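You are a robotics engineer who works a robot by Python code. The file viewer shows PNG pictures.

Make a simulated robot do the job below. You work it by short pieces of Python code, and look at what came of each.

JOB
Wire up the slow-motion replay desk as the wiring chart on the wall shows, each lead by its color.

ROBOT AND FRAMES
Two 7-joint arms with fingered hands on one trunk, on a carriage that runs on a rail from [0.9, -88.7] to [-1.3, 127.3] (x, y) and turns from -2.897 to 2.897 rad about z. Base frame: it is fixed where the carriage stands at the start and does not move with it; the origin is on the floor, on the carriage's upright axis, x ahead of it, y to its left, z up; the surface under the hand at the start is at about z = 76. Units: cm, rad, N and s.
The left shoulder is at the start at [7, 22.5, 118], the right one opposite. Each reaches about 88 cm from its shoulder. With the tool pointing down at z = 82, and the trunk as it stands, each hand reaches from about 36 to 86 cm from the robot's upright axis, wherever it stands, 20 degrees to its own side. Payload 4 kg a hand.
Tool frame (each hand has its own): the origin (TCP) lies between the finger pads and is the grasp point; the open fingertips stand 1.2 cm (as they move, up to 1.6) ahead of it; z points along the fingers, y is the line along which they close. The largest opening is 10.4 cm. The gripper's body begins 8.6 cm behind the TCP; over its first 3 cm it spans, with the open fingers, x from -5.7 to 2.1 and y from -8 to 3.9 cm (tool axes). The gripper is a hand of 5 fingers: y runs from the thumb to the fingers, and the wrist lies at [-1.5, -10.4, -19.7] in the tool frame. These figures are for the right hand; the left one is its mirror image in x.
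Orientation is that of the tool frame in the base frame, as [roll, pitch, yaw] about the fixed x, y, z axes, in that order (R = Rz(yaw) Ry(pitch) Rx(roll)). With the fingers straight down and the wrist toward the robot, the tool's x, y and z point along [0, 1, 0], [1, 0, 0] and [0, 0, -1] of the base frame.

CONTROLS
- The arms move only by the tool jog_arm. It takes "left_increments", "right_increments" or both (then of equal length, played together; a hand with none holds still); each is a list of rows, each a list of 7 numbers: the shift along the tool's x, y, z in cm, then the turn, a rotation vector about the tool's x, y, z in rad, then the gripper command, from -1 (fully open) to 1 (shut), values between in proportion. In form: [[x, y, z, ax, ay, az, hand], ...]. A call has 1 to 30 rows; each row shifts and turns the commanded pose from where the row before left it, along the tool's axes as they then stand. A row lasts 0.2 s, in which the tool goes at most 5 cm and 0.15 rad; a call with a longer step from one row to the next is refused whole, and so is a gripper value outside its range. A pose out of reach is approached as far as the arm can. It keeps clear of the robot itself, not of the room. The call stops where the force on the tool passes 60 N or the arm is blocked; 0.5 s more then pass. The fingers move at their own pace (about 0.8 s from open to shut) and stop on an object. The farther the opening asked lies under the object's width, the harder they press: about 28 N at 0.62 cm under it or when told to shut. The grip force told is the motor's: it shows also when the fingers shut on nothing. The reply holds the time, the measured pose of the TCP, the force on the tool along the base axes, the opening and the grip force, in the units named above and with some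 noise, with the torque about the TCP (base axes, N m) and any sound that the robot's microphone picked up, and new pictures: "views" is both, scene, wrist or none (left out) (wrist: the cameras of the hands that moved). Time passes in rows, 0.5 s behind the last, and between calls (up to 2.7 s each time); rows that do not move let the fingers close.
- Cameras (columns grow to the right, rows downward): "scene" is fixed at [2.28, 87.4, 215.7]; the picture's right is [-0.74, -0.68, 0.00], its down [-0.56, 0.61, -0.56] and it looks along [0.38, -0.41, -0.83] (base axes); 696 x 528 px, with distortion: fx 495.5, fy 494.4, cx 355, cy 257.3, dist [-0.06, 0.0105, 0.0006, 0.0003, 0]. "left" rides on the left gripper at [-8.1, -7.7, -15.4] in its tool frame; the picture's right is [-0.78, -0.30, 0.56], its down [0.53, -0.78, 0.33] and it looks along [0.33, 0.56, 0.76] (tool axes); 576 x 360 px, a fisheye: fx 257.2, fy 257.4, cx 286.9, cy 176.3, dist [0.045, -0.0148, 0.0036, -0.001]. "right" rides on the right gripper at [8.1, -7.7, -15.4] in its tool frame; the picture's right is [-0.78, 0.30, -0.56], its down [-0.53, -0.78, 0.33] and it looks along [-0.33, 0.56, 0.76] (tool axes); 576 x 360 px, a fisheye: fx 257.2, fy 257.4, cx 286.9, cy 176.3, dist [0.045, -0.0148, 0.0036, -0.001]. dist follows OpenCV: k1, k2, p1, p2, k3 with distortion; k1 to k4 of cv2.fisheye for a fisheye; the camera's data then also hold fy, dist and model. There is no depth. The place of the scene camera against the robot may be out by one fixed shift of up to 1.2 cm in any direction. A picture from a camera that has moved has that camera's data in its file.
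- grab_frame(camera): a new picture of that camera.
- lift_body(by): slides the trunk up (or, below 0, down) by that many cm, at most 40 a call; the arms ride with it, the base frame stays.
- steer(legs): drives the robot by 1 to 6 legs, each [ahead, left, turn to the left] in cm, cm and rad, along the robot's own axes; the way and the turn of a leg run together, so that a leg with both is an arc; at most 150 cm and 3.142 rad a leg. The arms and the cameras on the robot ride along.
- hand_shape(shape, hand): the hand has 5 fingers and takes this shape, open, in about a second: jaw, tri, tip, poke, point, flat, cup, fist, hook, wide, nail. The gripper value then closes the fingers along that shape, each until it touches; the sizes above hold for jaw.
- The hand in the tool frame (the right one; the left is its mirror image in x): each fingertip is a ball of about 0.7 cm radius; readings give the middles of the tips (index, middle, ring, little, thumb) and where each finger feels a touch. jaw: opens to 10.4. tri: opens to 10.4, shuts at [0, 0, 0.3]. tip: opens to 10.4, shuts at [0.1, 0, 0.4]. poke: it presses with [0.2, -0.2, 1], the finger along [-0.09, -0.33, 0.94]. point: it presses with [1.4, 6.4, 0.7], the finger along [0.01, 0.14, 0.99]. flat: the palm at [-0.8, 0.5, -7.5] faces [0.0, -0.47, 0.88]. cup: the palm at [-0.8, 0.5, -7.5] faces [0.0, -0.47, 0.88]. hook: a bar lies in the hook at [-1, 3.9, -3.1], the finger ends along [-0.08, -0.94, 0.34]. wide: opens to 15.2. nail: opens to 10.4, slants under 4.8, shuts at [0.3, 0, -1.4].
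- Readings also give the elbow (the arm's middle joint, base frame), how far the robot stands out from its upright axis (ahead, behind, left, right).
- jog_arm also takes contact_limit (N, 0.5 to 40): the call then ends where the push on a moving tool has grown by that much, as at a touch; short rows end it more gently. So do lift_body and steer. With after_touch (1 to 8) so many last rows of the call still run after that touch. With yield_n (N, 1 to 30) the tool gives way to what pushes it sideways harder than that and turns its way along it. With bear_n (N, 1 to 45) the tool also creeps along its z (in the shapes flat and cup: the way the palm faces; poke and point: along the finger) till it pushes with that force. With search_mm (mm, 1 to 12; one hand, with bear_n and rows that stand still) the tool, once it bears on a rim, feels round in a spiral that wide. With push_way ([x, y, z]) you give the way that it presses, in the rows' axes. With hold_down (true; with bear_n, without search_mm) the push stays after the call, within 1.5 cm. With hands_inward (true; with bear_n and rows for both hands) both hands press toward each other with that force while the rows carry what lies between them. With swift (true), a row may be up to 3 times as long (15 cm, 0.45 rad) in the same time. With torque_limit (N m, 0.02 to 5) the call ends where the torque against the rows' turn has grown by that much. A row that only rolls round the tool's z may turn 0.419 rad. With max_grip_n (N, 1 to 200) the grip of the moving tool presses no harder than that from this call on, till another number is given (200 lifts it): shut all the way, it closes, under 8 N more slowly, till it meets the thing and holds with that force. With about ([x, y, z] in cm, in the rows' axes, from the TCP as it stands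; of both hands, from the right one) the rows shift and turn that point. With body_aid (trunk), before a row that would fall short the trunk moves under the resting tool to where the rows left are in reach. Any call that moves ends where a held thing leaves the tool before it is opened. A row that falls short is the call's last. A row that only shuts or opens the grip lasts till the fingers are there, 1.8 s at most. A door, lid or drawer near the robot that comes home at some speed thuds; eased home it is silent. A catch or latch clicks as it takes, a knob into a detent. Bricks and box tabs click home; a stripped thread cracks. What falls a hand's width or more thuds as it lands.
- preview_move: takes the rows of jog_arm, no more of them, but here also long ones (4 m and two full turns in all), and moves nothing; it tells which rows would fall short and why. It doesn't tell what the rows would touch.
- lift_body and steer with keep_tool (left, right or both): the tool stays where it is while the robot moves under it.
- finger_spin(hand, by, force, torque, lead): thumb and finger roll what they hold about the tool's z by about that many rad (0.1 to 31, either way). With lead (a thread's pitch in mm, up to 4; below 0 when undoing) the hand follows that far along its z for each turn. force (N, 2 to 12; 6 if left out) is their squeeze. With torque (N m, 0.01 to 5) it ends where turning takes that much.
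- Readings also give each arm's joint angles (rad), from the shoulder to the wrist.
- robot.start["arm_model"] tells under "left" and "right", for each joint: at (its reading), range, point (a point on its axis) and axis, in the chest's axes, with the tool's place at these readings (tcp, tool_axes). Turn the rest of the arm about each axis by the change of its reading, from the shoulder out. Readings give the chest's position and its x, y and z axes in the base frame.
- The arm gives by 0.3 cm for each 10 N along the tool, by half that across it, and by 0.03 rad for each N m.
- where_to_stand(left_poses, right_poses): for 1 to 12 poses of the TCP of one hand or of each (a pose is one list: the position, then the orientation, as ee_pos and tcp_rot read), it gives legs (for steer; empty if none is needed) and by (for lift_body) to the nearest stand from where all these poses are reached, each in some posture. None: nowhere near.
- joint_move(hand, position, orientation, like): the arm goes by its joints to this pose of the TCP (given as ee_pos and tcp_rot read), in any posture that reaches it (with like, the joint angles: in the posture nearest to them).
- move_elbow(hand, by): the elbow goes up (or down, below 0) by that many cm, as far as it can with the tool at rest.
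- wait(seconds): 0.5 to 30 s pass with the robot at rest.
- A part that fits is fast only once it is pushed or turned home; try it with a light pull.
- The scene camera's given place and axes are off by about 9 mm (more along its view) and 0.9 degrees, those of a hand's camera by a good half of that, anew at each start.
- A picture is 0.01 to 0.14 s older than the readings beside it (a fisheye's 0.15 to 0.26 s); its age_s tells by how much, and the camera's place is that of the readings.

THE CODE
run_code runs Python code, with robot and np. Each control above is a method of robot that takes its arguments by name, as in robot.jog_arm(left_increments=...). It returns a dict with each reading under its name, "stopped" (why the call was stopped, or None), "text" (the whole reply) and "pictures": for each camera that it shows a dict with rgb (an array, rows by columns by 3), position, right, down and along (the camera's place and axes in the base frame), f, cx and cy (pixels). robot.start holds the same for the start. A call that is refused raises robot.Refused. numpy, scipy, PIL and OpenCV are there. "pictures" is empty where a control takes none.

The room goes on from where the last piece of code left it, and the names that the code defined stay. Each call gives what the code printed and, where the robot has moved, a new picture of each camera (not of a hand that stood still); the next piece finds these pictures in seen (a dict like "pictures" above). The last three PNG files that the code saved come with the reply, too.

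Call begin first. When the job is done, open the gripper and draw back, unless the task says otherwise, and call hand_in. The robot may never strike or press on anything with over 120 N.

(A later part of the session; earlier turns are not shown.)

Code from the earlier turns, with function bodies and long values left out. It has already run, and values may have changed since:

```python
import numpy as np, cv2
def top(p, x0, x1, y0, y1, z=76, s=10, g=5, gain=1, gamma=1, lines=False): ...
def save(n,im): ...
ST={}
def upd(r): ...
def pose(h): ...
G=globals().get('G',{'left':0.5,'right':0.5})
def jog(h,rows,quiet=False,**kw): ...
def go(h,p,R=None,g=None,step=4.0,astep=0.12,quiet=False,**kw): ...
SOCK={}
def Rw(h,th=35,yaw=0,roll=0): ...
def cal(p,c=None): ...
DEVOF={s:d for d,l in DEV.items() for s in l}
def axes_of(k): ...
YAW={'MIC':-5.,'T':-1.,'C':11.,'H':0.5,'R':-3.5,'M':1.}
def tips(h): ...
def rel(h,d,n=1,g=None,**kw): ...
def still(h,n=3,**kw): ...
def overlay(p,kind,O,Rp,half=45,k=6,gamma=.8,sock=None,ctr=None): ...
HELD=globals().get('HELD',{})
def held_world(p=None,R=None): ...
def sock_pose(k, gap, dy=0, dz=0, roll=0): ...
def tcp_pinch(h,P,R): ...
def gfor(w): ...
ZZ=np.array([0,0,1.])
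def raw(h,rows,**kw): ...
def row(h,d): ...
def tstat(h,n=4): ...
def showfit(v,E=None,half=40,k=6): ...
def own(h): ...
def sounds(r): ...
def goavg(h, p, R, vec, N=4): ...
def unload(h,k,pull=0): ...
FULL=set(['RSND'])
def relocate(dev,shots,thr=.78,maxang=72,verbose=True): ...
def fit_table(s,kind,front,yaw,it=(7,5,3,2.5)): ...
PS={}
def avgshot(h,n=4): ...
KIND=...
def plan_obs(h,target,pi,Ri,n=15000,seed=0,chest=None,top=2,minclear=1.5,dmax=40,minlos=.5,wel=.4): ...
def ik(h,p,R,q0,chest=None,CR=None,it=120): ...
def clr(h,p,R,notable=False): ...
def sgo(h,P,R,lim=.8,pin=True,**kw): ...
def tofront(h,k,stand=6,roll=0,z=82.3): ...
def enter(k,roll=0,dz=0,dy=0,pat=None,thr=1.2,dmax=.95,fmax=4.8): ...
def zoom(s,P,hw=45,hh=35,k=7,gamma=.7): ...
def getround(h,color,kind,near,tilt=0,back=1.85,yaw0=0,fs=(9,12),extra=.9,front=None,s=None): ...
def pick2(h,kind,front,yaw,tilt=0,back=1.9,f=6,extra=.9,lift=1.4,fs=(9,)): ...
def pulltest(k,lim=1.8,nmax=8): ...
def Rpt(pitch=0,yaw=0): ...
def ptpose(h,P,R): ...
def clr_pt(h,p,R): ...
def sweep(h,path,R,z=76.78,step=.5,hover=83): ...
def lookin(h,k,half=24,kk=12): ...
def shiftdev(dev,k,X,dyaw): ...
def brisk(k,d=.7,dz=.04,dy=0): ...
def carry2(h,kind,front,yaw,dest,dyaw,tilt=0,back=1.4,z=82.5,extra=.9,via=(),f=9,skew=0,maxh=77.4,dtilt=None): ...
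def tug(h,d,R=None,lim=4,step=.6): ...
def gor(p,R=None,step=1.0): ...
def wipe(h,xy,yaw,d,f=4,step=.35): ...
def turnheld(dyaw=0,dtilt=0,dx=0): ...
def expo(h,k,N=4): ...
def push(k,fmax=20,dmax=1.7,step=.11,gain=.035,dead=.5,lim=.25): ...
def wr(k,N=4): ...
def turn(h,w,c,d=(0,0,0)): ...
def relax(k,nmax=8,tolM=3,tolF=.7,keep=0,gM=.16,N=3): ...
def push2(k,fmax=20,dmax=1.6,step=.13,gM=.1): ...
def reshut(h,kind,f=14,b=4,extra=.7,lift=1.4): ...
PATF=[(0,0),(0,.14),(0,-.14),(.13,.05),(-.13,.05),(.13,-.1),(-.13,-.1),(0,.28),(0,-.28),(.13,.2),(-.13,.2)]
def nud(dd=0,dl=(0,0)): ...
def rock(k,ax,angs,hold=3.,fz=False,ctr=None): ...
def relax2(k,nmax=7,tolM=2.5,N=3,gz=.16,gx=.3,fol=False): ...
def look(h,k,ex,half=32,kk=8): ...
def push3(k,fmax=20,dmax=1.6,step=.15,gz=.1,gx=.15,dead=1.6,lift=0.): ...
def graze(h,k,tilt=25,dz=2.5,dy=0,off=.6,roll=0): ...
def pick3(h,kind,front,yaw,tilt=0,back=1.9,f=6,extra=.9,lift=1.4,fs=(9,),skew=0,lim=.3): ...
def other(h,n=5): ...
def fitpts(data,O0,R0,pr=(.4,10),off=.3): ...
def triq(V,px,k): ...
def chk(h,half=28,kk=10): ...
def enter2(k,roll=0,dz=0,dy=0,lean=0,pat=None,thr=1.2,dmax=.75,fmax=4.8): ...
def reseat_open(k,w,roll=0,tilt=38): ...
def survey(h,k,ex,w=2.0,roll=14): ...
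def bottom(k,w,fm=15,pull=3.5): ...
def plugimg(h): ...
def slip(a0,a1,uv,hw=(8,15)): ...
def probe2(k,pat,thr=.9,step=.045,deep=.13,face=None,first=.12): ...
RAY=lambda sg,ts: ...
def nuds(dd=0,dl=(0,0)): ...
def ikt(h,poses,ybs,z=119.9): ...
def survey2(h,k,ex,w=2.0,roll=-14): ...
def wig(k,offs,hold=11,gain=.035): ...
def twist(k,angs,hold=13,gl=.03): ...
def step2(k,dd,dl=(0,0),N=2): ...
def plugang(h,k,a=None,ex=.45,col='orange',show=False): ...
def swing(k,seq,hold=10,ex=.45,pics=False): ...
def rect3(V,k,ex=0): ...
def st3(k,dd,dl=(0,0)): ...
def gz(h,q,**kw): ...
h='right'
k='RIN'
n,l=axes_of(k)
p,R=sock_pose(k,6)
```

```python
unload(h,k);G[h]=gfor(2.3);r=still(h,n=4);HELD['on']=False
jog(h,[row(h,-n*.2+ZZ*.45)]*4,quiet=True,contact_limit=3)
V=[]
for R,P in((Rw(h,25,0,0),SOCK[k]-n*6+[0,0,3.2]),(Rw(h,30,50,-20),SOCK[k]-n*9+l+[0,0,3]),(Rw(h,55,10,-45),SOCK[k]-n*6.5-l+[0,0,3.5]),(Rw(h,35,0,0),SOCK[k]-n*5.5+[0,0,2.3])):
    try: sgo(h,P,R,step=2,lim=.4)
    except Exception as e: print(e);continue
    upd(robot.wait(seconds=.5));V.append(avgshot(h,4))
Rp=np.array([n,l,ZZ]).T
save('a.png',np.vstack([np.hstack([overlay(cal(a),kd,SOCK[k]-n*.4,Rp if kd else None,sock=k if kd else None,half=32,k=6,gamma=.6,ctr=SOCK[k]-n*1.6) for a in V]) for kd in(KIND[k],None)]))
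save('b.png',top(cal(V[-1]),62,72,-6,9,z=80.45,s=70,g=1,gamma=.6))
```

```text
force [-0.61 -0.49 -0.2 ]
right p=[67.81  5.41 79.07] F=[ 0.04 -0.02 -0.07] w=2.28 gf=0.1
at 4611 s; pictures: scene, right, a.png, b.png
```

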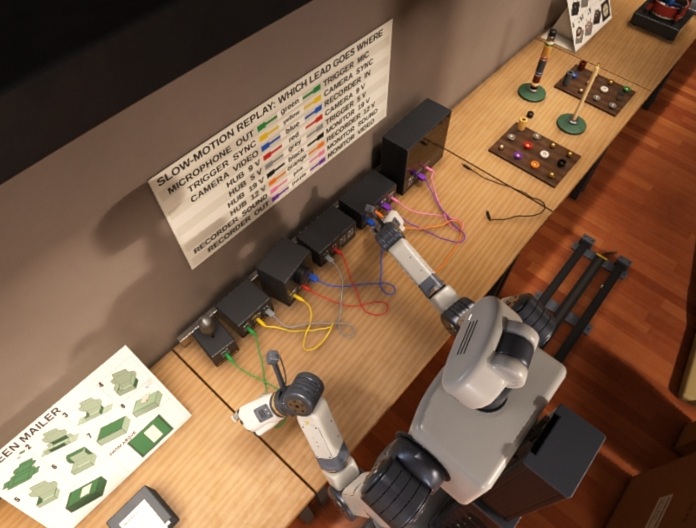

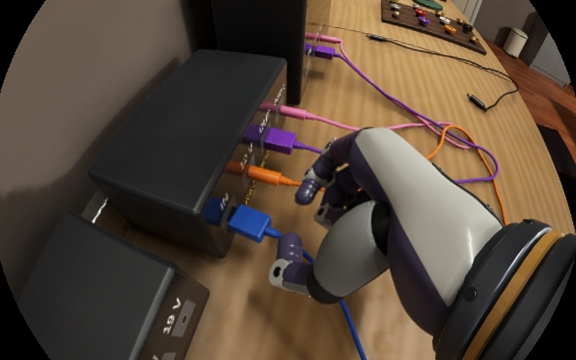

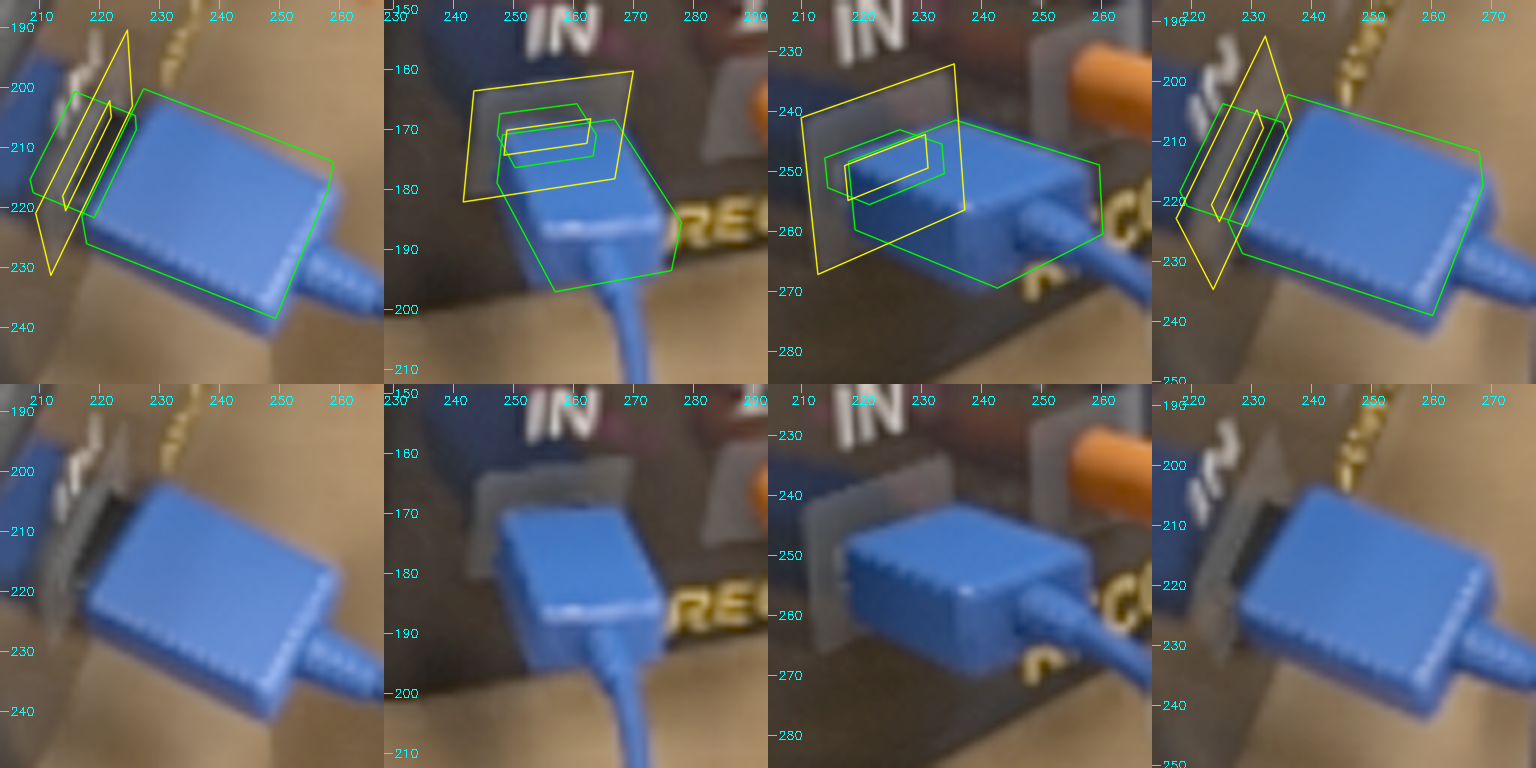

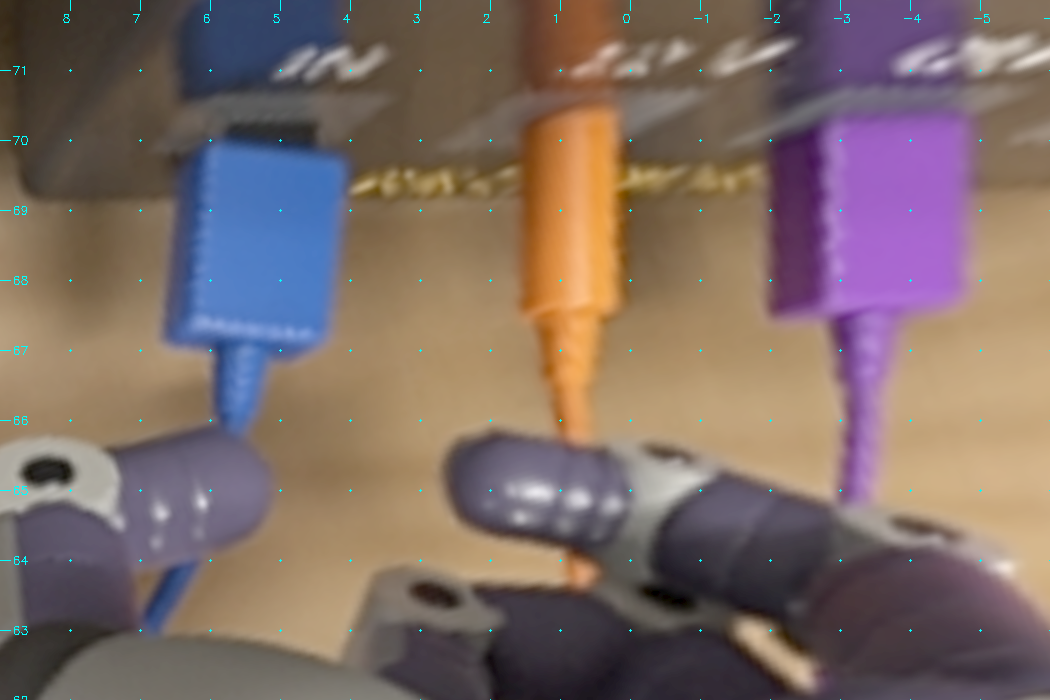

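```python
def straddle(h,k,P,tilt=35,roll=0,dyaw=0,w=1.15,w2=.4):
    HELD['h']=h;G[h]=gfor(w);still(h,n=4,quiet=True);P=np.array(P,float)
    R=Rw(h,tilt,YAW[DEVOF[k]]+dyaw,roll);print(clr(h,tcp_pinch(h,P,R),R))
    sgo(h,P+[0,0,1.7],R,step=1.5,lim=.2);go(h,tcp_pinch(h,P+[0,0,.6],R),R,step=.4,astep=.04,quiet=True,contact_limit=3)
    goavg(h,tcp_pinch(h,P,R),R,[0,0,-.6],N=4)
    G[h]=gfor(w2);r=still(h,n=5,max_grip_n=10);print(tips(h)[[0,4]]);PS.update(d=0,lat=np.zeros(2),snap=False)
def st4(k,dd,dl=(0,0),lever=3.3):
    h=HELD['h'];n,l=axes_of(k);B=np.array([n,l,ZZ]);rs=[raw(h,[row(h,n*dd+l*dl[0]+ZZ*dl[1]),row(h,0*n)])];PS['d']+=dd;PS['lat']=PS['lat']+dl
    rs+=[raw(h,[row(h,0*n)]*2) for i in range(2)]
    for r in rs:
        if sounds(r): print(sounds(r));PS['snap']=True
    F=np.mean([r[h+'_mean force'] for r in rs[1:]],0);M=np.mean([r[h+'_moment'] for r in rs[1:]],0)*100;p,R=pose(h);c=R@np.array(ST[h+'_fingertips'])[[0,4]].mean(0)
    M=B@(M-np.cross(c,F));F=B@F;PS['F']=F;t=ST.get(h+'_touch')
    print('d %.2f dc %.2f'%(PS['d'],PS['d']+F[0]/22),PS['lat'].round(2),'F',F.round(1),'M',M.round(0),'touch',[t[0],t[4]] if t else None,[i for i in(1,2,3) if t and t[i]]);return F
straddle(h,k,[66.15,5.5,80.2],roll=-4)
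for i in range(12):
    F=st4(k,.1,(-.1 if i<4 else 0,0))
    if -F[0]>9 or PS['snap']: break
a=avgshot(h,4);save('a.png',zoom(a,[68,5,80],hw=60,hh=55,k=8,gamma=.6))
```

```text
[(1.33, 'plug', 6), (3.17, 'table', 2)]
right p=[66.5   5.52 78.81] F=[-0.48  0.2   0.  ] w=0.26 gf=0.3 | right_touch: [[0.45, 0.12, -1.24], -, -, -, [0.43, -0.34, -1.24]]
[[66.08  4.9  80.15]
 [65.77  6.58 80.09]]
d 0.10 dc 0.01 [-0.1  0. ] F [-2.  -0.1 -0.1] M [-3. -2.  0.] touch [[0.34, 0.22, -1.18], [0.31, -0.32, -1.19]] []
d 0.20 dc 0.11 [-0.2  0. ] F [-2.1 -0.   0.3] M [ 0.  1. -0.] touch [[0.41, 0.33, -1.08], [0.15, -0.34, -1.24]] []
d 0.30 dc 0.23 [-0.3  0. ] F [-1.5  0.1  0.3] M [ 1. -1.  1.] touch [[0.31, 0.18, -1.15], [0.03, -0.28, -1.31]] []
d 0.40 dc 0.22 [-0.4  0. ] F [-4.  -0.1  0.2] M [-4.  1. -1.] touch [[0.62, 0.28, -0.74], [0.08, -0.32, -1.19]] []
d 0.50 dc 0.26 [-0.4  0. ] F [-5.4 -0.4 -0.1] M [ 2.  5. -3.] touch [[0.68, 0.27, -0.89], [0.01, -0.36, -1.16]] []
d 0.60 dc 0.30 [-0.4  0. ] F [-6.7 -0.  -0.1] M [-0.  4. -1.] touch [[0.67, 0.33, -0.84], [0.38, -0.37, -0.99]] []
d 0.70 dc 0.32 [-0.4  0. ] F [-8.5  0.  -0.1] M [ 1.  2. -2.] touch [[0.73, 0.35, -0.85], [0.4, -0.42, -1.04]] []
d 0.80 dc 0.38 [-0.4  0. ] F [-9.2 -0.8  0.2] M [ 3.  3. -4.] touch [[0.66, 0.3, -0.78], [0.55, -0.42, -1.0]] []
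at 4633 s; pictures: scene, right, a.png
```

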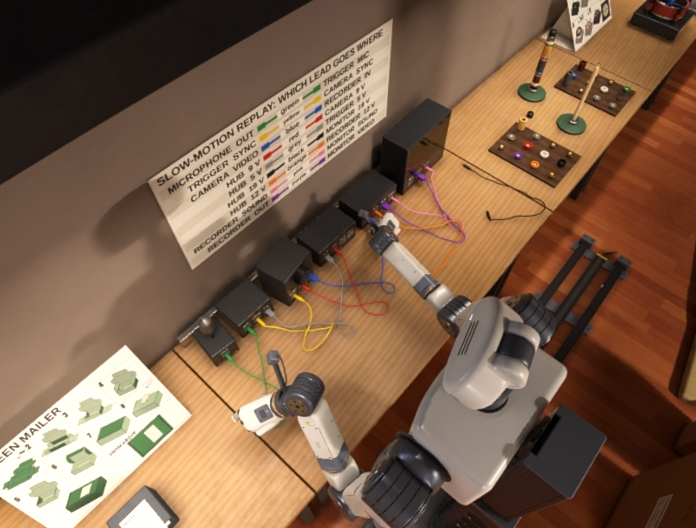

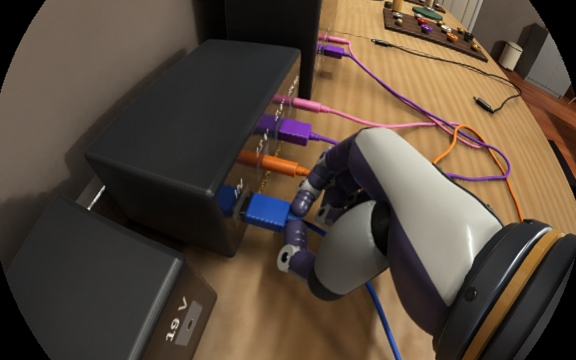

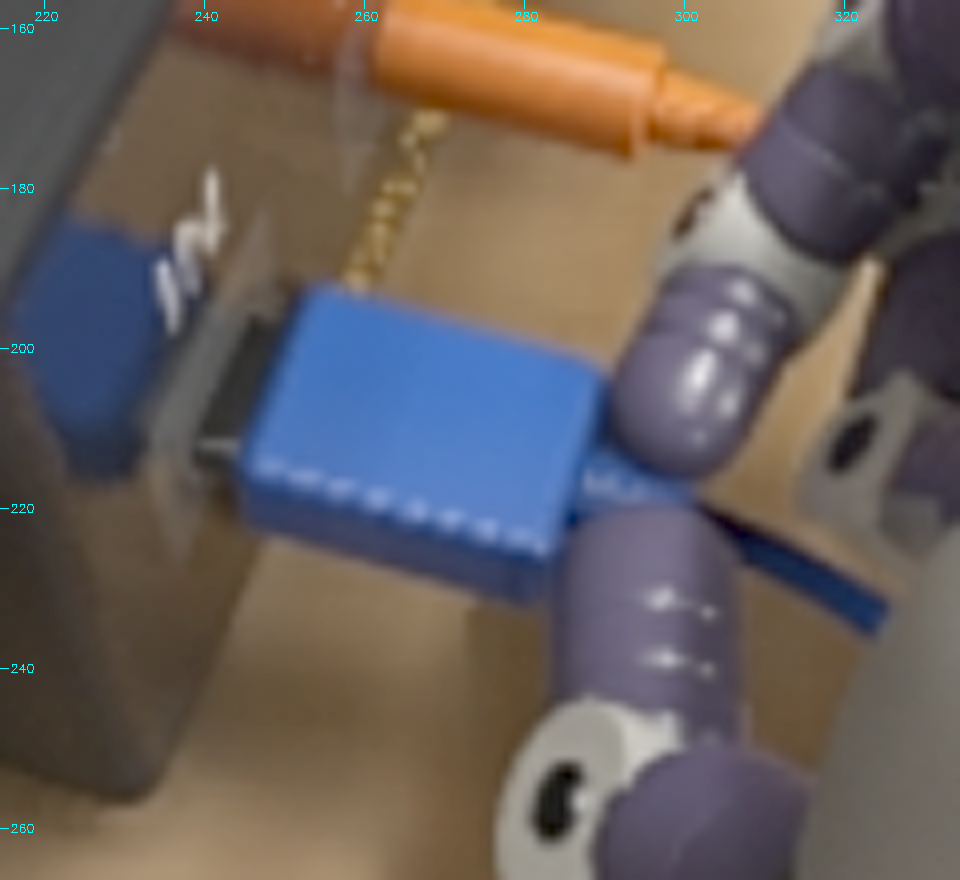

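```python
for dl in[(0,0),(0,-.06),(0,-.06),(-.05,.06),(0,.06),(.05,.06),(0,.06),(0,-.06),(0,-.06),(0,0)]:
    F=st4(k,float(np.clip((15+PS['F'][0])*.04,0,.1)),dl)
    if -F[0]>17 or PS['snap']: break
a=avgshot(h,4);save('a.png',zoom(a,[68,5,80],hw=60,hh=55,k=8,gamma=.6))
```

```text
d 0.90 dc 0.43 [-0.4  0. ] F [-10.4  -0.6   0.1] M [-1.  1. -3.] touch [[0.69, 0.32, -0.8], [0.46, -0.39, -0.87]] []
d 1.00 dc 0.47 [-0.4  -0.06] F [-11.6  -0.9  -0.1] M [ 3.  3. -1.] touch [[0.71, 0.34, -0.88], [0.5, -0.41, -0.92]] []
d 1.10 dc 0.47 [-0.4  -0.12] F [-13.9  -1.1  -0.2] M [ 0.  3. -6.] touch [[0.73, 0.31, -0.81], [0.54, -0.34, -0.92]] []
d 1.15 dc 0.52 [-0.45 -0.06] F [-13.9  -0.8  -0.1] M [ 1.  4. -2.] touch [[0.64, 0.32, -0.86], [0.54, -0.41, -0.86]] []
d 1.19 dc 0.54 [-0.45  0.  ] F [-14.3  -1.3   0. ] M [ 2.  2. -4.] touch [[0.72, 0.38, -0.83], [0.46, -0.33, -0.84]] []
['heard: snap']
d 1.22 dc 0.79 [-0.4   0.06] F [-9.6 -1.   0.1] M [-2.  3. -4.] touch [[0.67, 0.28, -0.77], [0.47, -0.4, -0.99]] []
at 4643 s; pictures: scene, right, a.png
```

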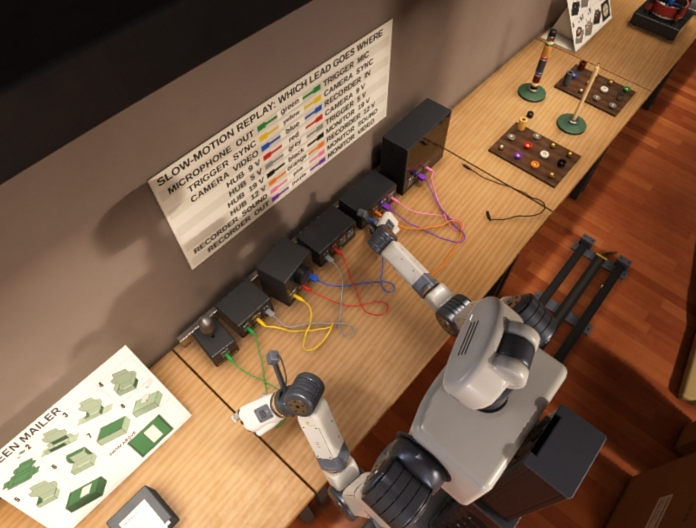

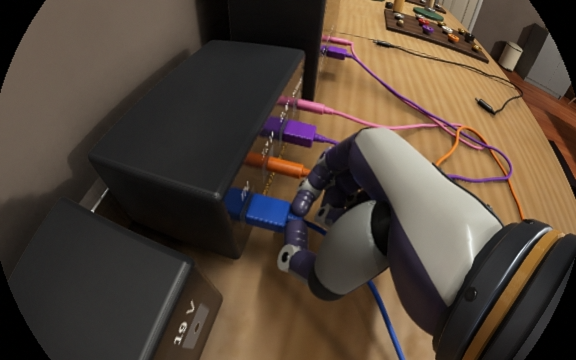

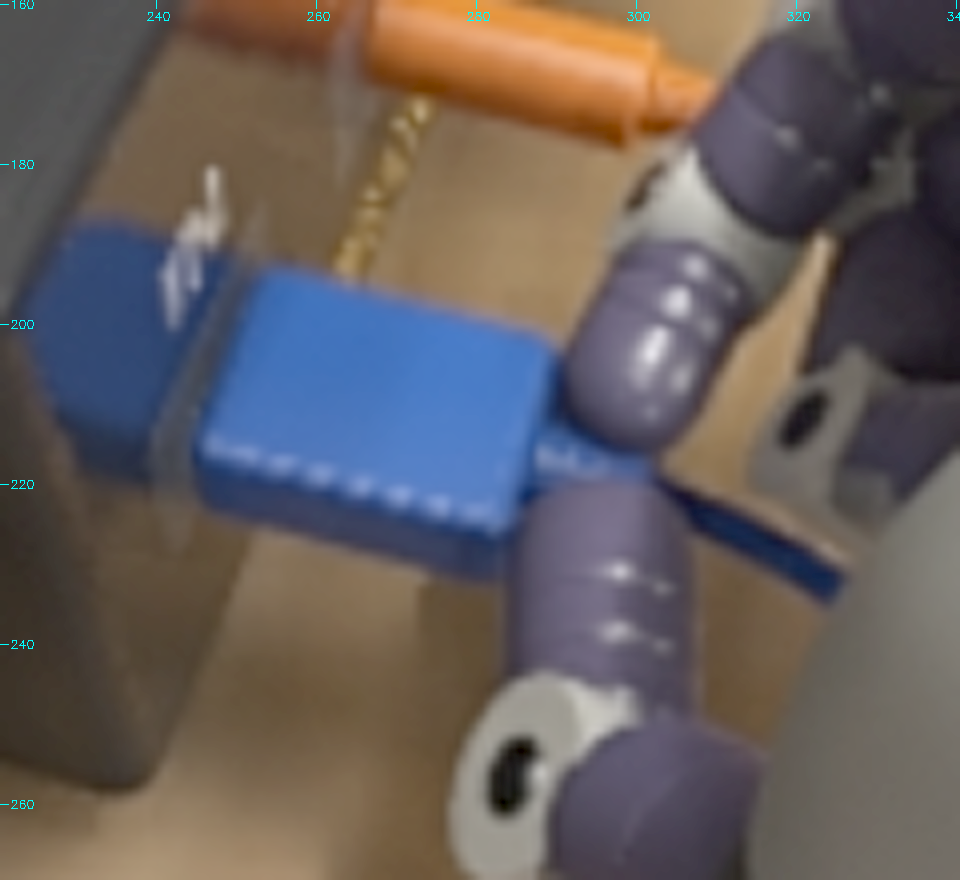

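```python
for dl in[(0,0),(-.03,0),(0,.04),(0,-.04),(0,-.04),(0,.04),(0,0)]:
    F=st4(k,float(np.clip((18+PS['F'][0])*.04,0,.12)),dl)
    if -F[0]>17: break
def unstraddle(h,k):
    n,l=axes_of(k);G[h]=gfor(1.15);raw(h,[row(h,-n*.3)]*3+[row(h,0*n)]*2);jog(h,[row(h,-n*.15+ZZ*.5)]*4,quiet=True,contact_limit=4);FULL.add(k);rel(h,-n*1+ZZ*1.5,n=2,quiet=True)
unstraddle(h,k)
L=[gz(h,q,tilt=20,dz=3.4,dy=-1,off=.6,roll=0) for q in('RIN','R12','ROUT')]
save('a.png',np.hstack(L))
```

```text
d 1.34 dc 0.76 [-0.4   0.06] F [-12.8  -0.5  -0.1] M [ 2.  5. -3.] touch [[0.67, 0.32, -0.82], [0.45, -0.42, -0.98]] []
d 1.46 dc 0.86 [-0.43  0.06] F [-13.2   0.2   0.1] M [ 0.  5. -5.] touch [[0.73, 0.28, -0.86], [0.51, -0.41, -0.97]] []
d 1.58 dc 0.85 [-0.43  0.1 ] F [-16.  -0.   0.] M [ 1.  6. -5.] touch [[0.65, 0.34, -0.86], [0.52, -0.44, -1.03]] []
d 1.66 dc 0.85 [-0.43  0.06] F [-17.9   0.2   0.4] M [ 2.  6. -7.] touch [[0.73, 0.31, -0.9], [0.43, -0.36, -1.09]] []
at 4657 s; pictures: scene, right, a.png
```

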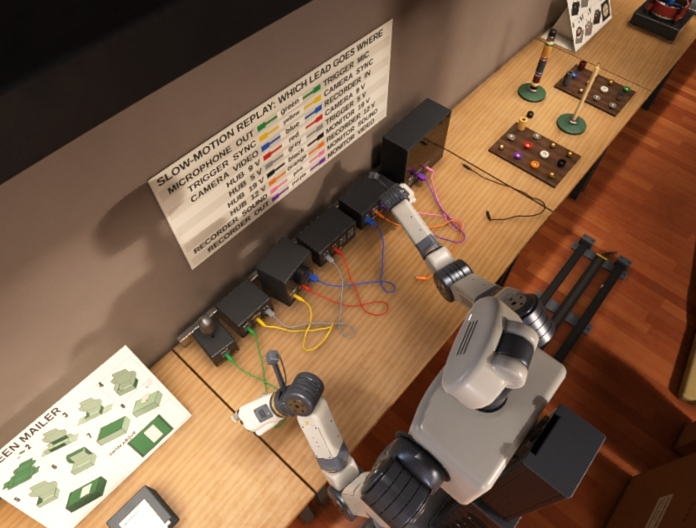

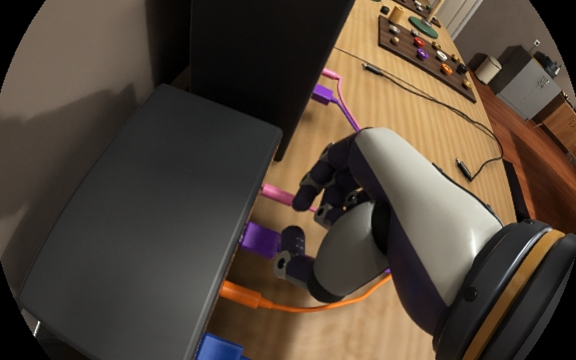

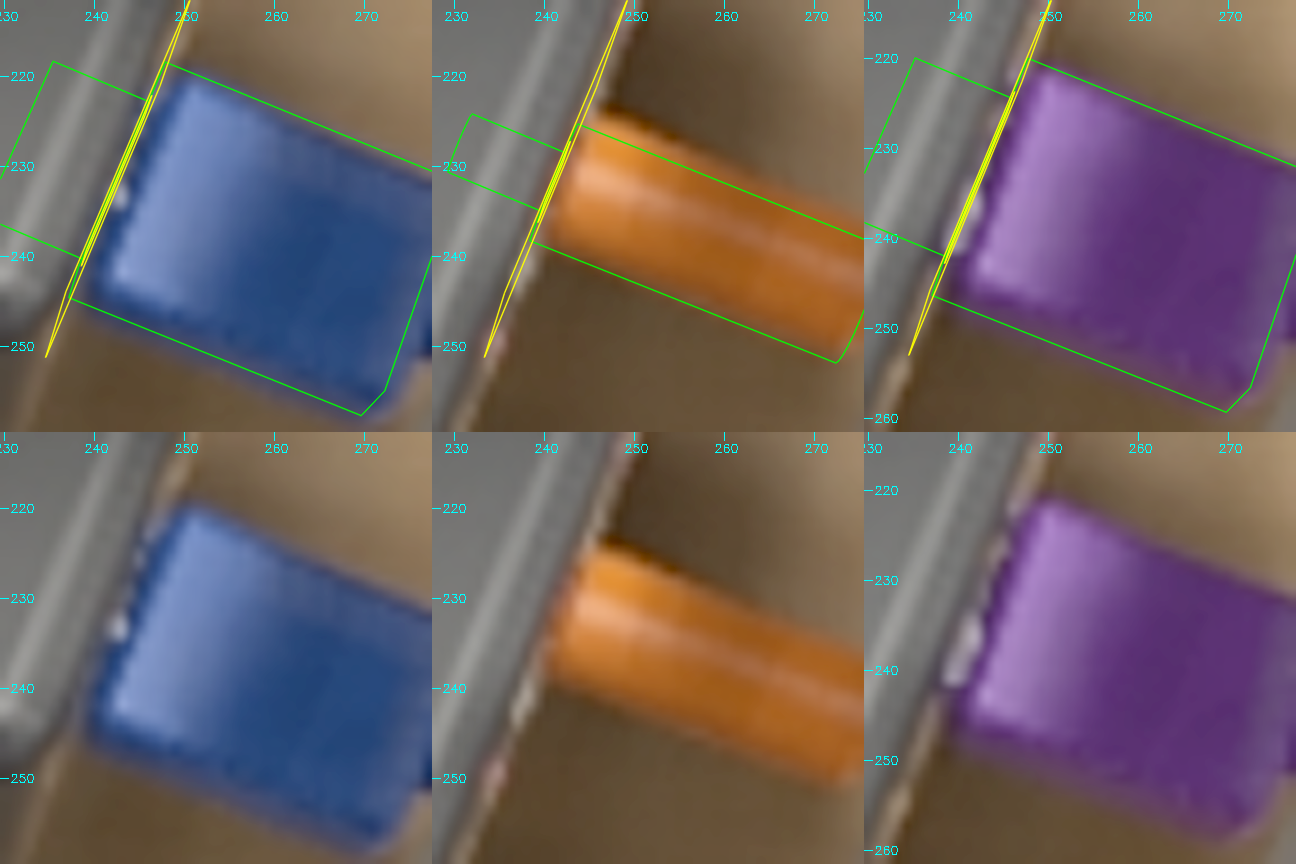

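```python
h='right';rel(h,[-5,0,3],n=3,quiet=True)
sgo(h,[47,2,87],Rw(h,8,45),step=3);upd(robot.wait(seconds=.5));a=avgshot(h,3)
save('a.png',top(cal(a),30,62,-10,24,z=76.55,s=26,g=2,gamma=.7))
k='H12';n,l=axes_of(k)
for w in(.7,1.7):
    G[h]=gfor(w);still(h,n=4,quiet=True)
    for tilt in(3,20,35):
        print(w,tilt,[(roll,clr(h,tcp_pinch(h,SOCK[k]-n*2.5,Rw(h,tilt,0,roll)),Rw(h,tilt,0,roll))[0]) for roll in(20,30,40)])
for yb in(35,50):
    print(yb,[(t,ro,'%.1f/%.2f'%(lambda r:(r[1],r[3]))(ik(h,tcp_pinch(h,SOCK[k]-n*2.5,Rw(h,t,0,ro)),Rw(h,t,0,ro),ST[h+'_joint angles'],chest=np.array([0,yb,120.])))) for t in(3,35) for ro in(20,30,40)])
```

```text
0.7 3 [(20, (0.05, 'plug', 2)), (30, (0.66, 'plug', 2)), (40, (1.07, 'H', 3))]
0.7 20 [(20, (0.05, 'plug', 2)), (30, (0.66, 'plug', 2)), (40, (1.26, 'plug', 2))]
0.7 35 [(20, (0.03, 'plug', 2)), (30, (0.64, 'plug', 2)), (40, (1.24, 'plug', 2))]
1.7 3 [(20, (0.05, 'plug', 2)), (30, (0.66, 'plug', 2)), (40, (1.07, 'H', 3))]
1.7 20 [(20, (0.05, 'plug', 2)), (30, (0.66, 'plug', 2)), (40, (1.26, 'plug', 2))]
1.7 35 [(20, (0.03, 'plug', 2)), (30, (0.64, 'plug', 2)), (40, (1.24, 'plug', 2))]
35 [(3, 20, '0.0/0.30'), (3, 30, '0.0/0.39'), (3, 40, '0.0/0.51'), (35, 20, '0.0/0.36'), (35, 30, '0.0/0.39'), (35, 40, '0.0/0.42')]
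50 [(3, 20, '0.0/0.37'), (3, 30, '0.0/0.39'), (3, 40, '0.0/0.48'), (35, 20, '0.0/0.51'), (35, 30, '0.0/0.55'), (35, 40, '0.0/0.60')]
at 4664 s; pictures: scene, right, a.png
```

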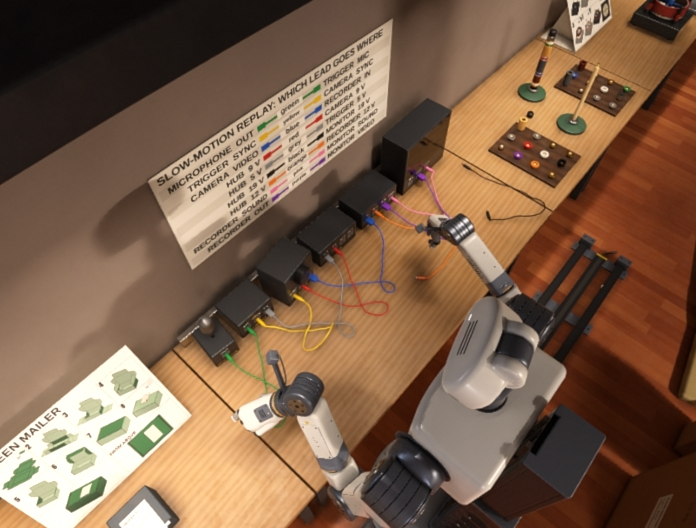

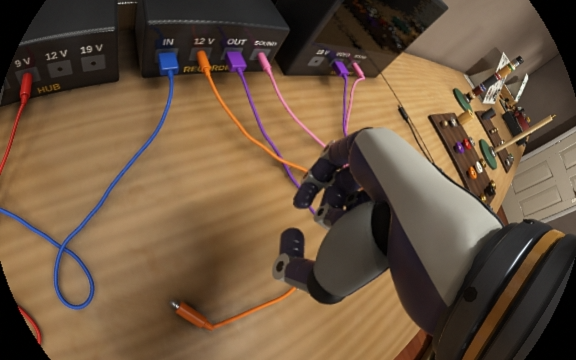

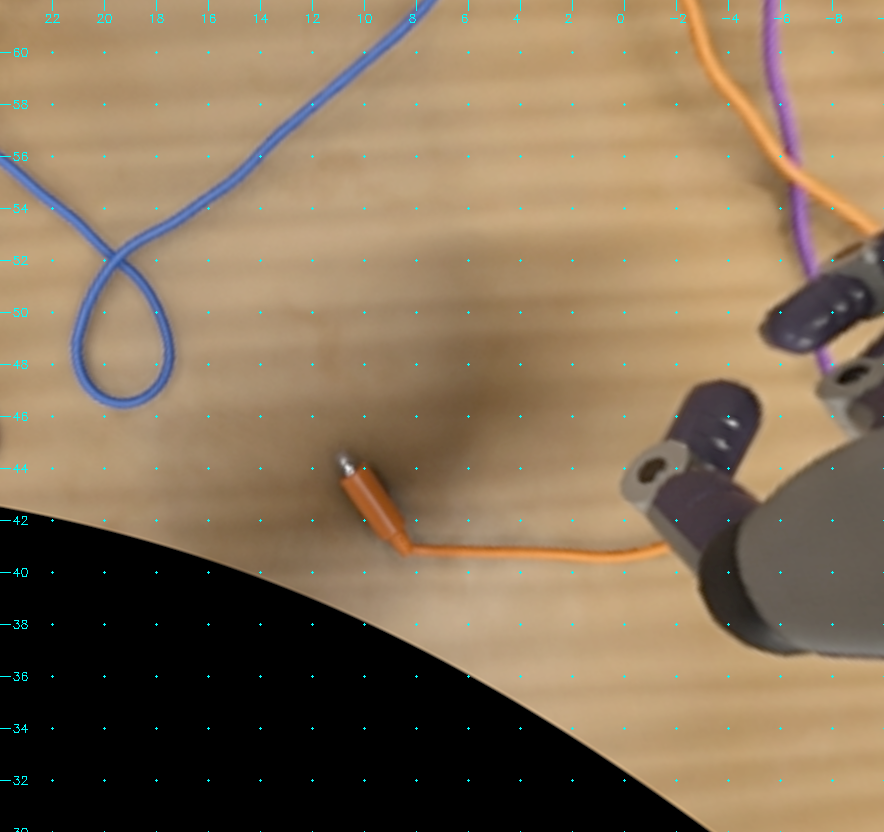

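```python
h='right';k='H12';V=[]
for P,R in(([57,12,85],Rw(h,25,30,-10)),([61,15,84],Rw(h,35,10,10)),([64,16.5,83],Rw(h,38,0,30))):
    sgo(h,P,R,step=3);upd(robot.wait(seconds=.5));V.append(avgshot(h,4))
relocate('H',V)
save('a.png',np.vstack([np.hstack([overlay(cal(v),None,SOCK[q],None,sock=q,half=24,k=8,gamma=.6,ctr=SOCK[q]) for v in V]) for q in('H12','H19')]))
save('b.png',np.vstack([top(cal(V[0]),66,74,8,30,z=76,s=50,g=1,gamma=.6),top(cal(V[2]),66,74,8,30,z=84.3,s=50,g=1,gamma=.5)]))
```

```text
H 6 obs, moved [-0.13 -0.03  0.36] rms 0.41
{'H5': array([70.05, 25.83, 80.  ]), 'H9': array([70.13, 21.83, 79.99]), 'H12': array([70.23, 17.81, 79.98]), 'H19': array([70.27, 13.83, 80.  ])} yaw 1.1
at 4669 s; pictures: scene, right, a.png, b.png
```

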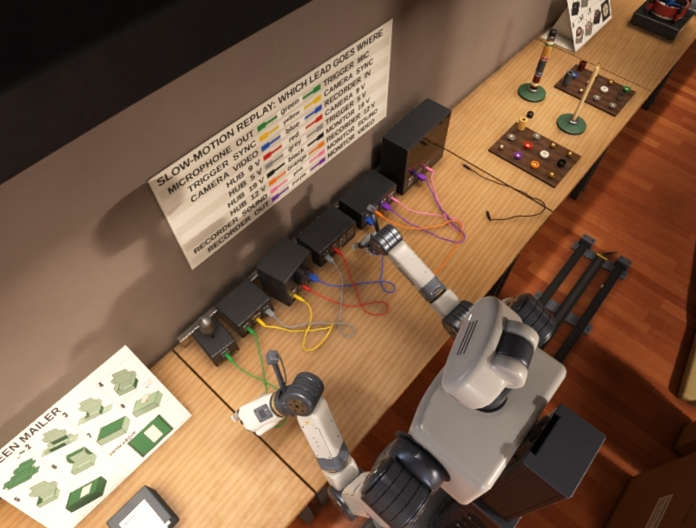

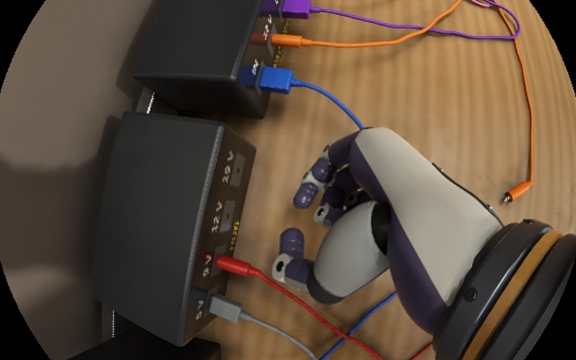

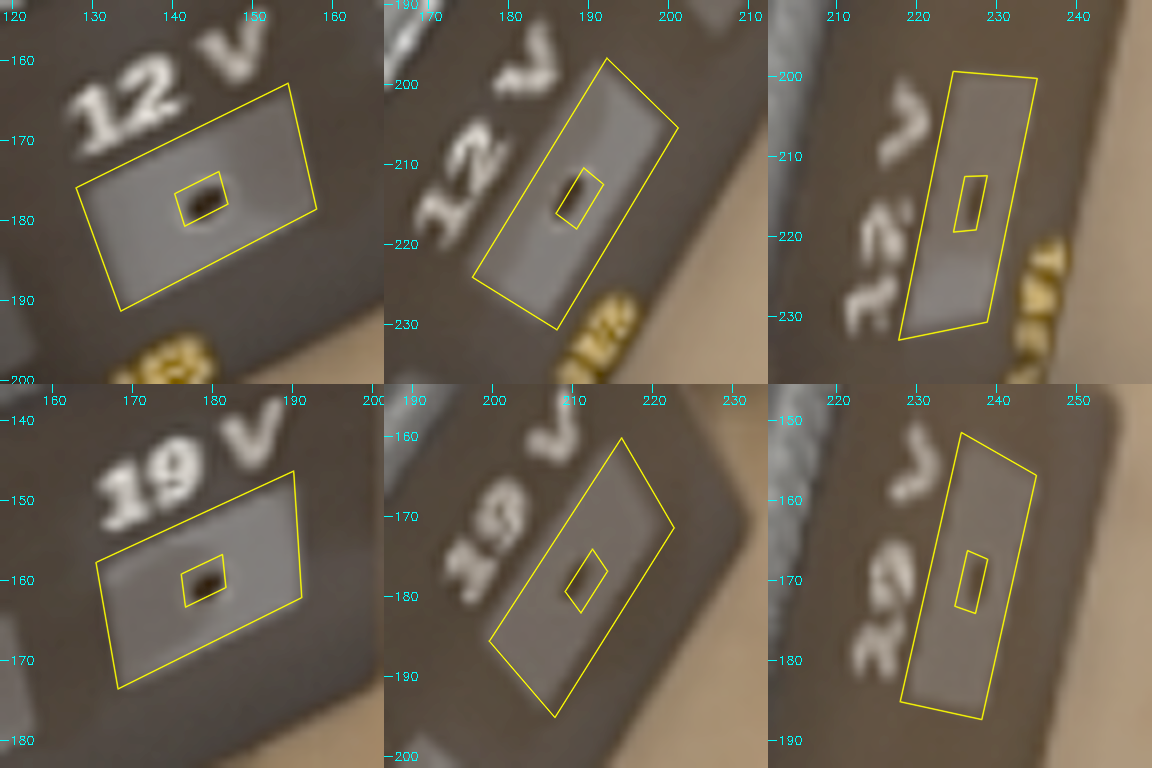

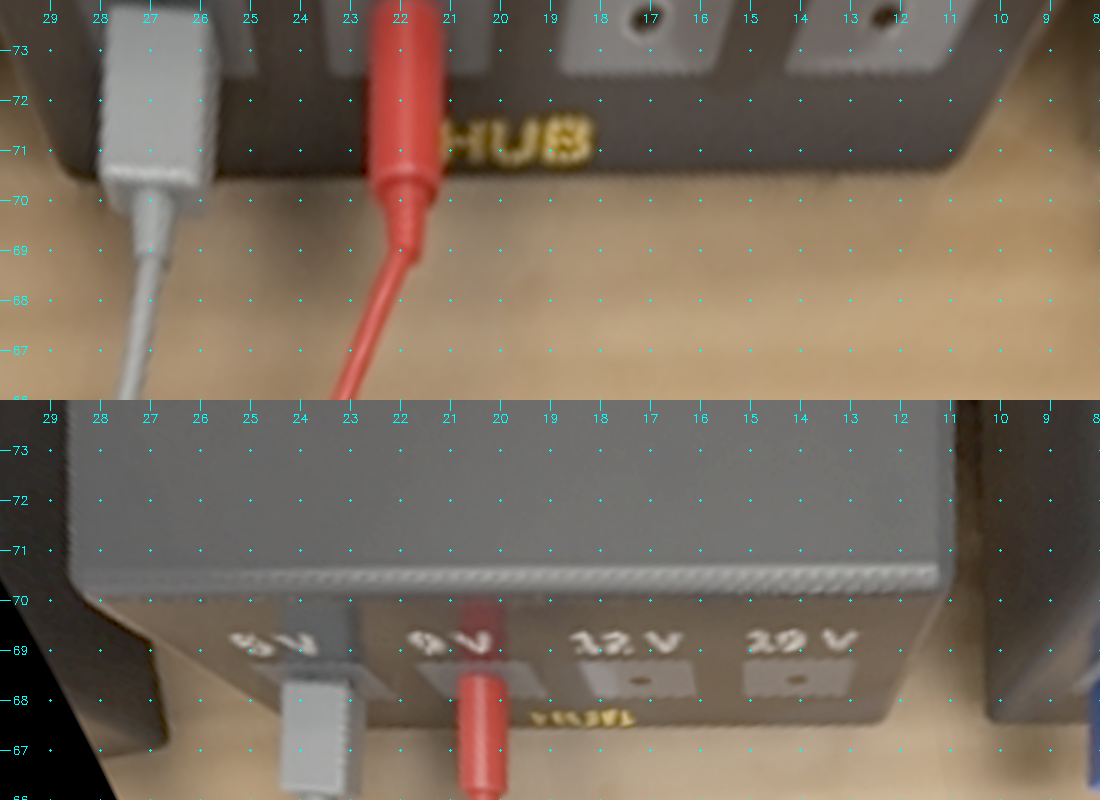

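```python
shiftdev('H','H12',SOCK['H12'],-.5)
rel(h,[-6,0,3],n=3,quiet=True)
sgo(h,[50,8,86],Rw(h,15,20),step=3)
G[h]=gfor(2.0)
sgo(h,[41,5,82],Rw(h,0,33),step=3);upd(robot.wait(seconds=.5));a=avgshot(h,3)
O,yw,E=fit_table(a,'barrel',(43.85,10.4),33,it=(4,3,2.5))
save('b.png',top(cal(a),37,48,4,16,z=76.55,s=60,g=1,gamma=.7));print(ST[h+'_joint angles'])
```

```text
on table: front [43.77 10.5 ] yaw 36.0 n 84
[-0.236, 0.763, 0.068, 2.093, 0.147, -1.573, 1.255]
at 4674 s; pictures: scene, right, b.png
```

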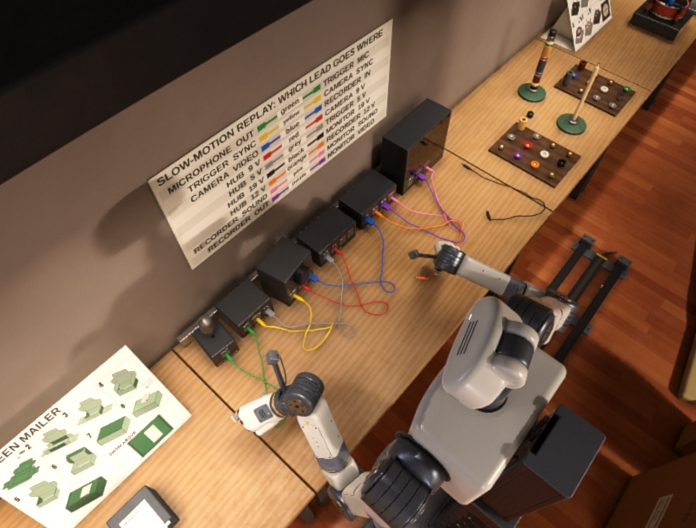

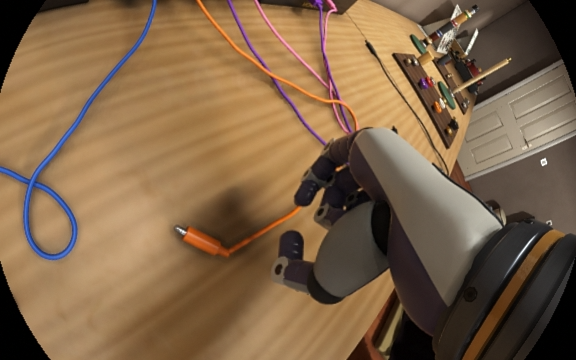

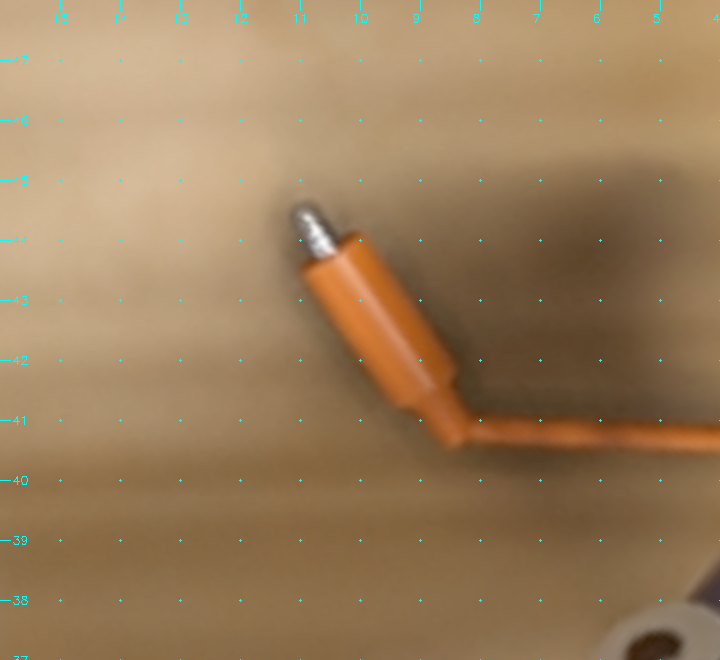

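```python
pick3(h,'barrel',(43.8,10.5),34.5,tilt=0,back=2.05,f=6,fs=(9,12),skew=-2)
if ST[h+'_gripper_width']>.4:
    rel(h,[0,0,3],n=4,quiet=True)
    sgo(h,[50,13,82.5],Rw(h,0,15,15),step=1.3,astep=.06)
    tofront(h,k,stand=6,roll=34,z=82.5);tstat(h,3);print(ST[h+'_wrist_force'])
save('b.png',chk(h))
```

```text
[(20.33, 'plug', 7), (24.49, 'H', 18)]
right p=[41.82  9.12 75.44] F=[-0.01 -0.78  2.34] w=1.95 gf=0.0 | right_touch: [[0.5, 1.35, -0.62], -, -, -, -]
tips [42.87  7.83 76.79 40.97 10.72 76.87]
right p=[41.76  9.32 75.33] F=[ 0.65 -0.57  2.29] w=0.80 gf=6.1 | right_touch: [[0.37, 0.73, -1.18], -, -, -, [0.3, -0.68, -1.34]]
tips [42.6   8.77 76.73 41.31 10.55 76.81]
on table: front [43.75 10.65] yaw 36.6 n 77
grip 8.6 0.63
grip 11.7 0.59
touch [ 0.37  0.4  -1.31  0.27 -0.72 -1.42] w,gf [ 0.59 12.07] tips [ 0.42  0.91 -1.4   0.35 -1.18 -1.54] others []
O [ 2.32 -0.31 -1.45] axis [ 1.   -0.07  0.01]
right p=[60.95 18.72 81.24] F=[ 0.1 -0.8 -0.2] w=0.60 gf=12.1 | right_touch: [[0.4, 0.45, -1.33], -, -, -, [0.32, -0.65, -1.46]] err 0.31 cm 0.001 rad
right p=[61.01 18.04 78.67] F=[0.2 0.4 0. ] w=0.60 gf=11.9 | right_touch: [[0.39, 0.54, -1.33], -, -, -, [0.27, -0.69, -1.35]] err 0.38 cm 0.001 rad
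touch [ 0.34  0.41 -1.26  0.38 -0.74 -1.39] w,gf [ 0.59 12.07] tips [ 0.37  0.81 -1.3   0.32 -1.26 -1.47] others []
[0.8, -0.3, -0.6]
at 4695 s; pictures: scene, right, a.png, b.png
```

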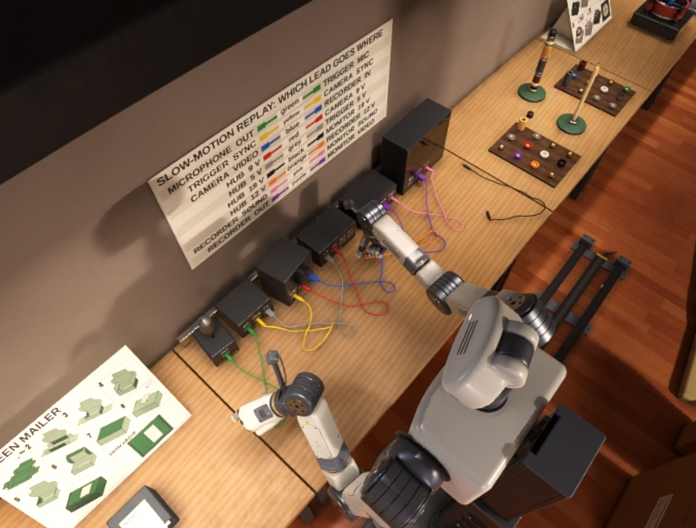

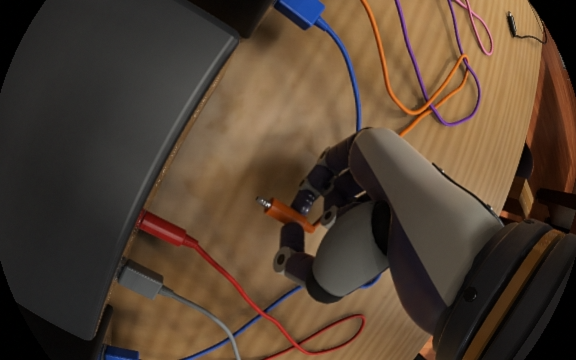

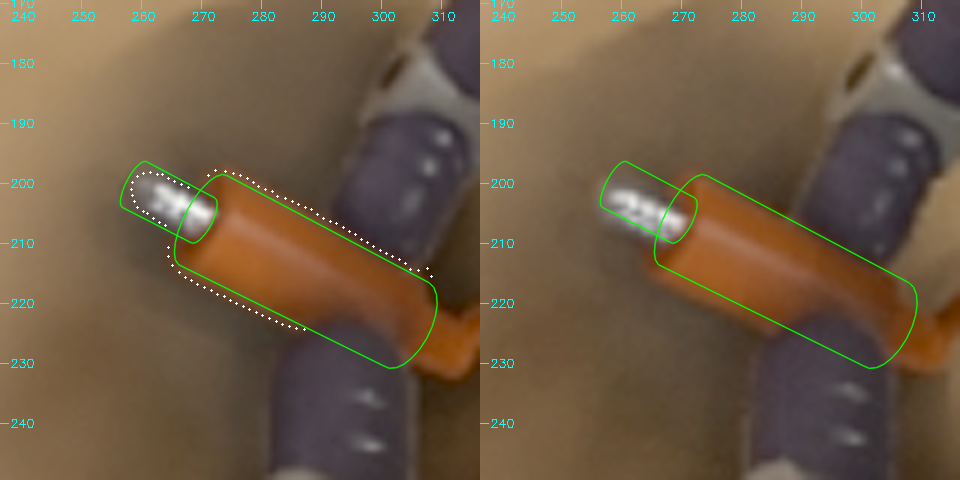

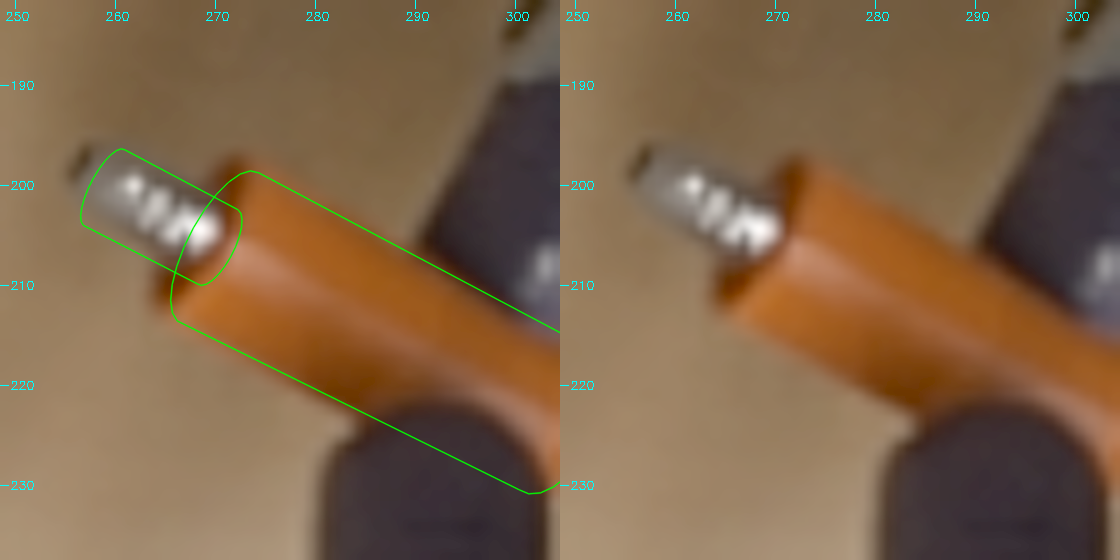

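```python
O_,Rp=held_world(*pose(h))
res=plan_obs('left',O_,*pose('right'),dmax=30)
```

```text
phi 54 el 10 d 25 los 0.5 az -44 e 2 roll 67 [64.31 26.84 83.95] elbow [31.52 67.46 97.9 ]
phi 54 el 10 d 29 los 0.5 az -40 e 12 roll 56 [62.8  30.83 87.27] elbow [26.45 69.88 92.85]
(views, prior=(0.6, 0.15, 0.15, 12, 15, 6), it=(6, 4, 3, 2.5, 2.5), verbose=True, off=0.2, anchor=None)
at 4695 s; pictures: none, as the robot has not moved
```

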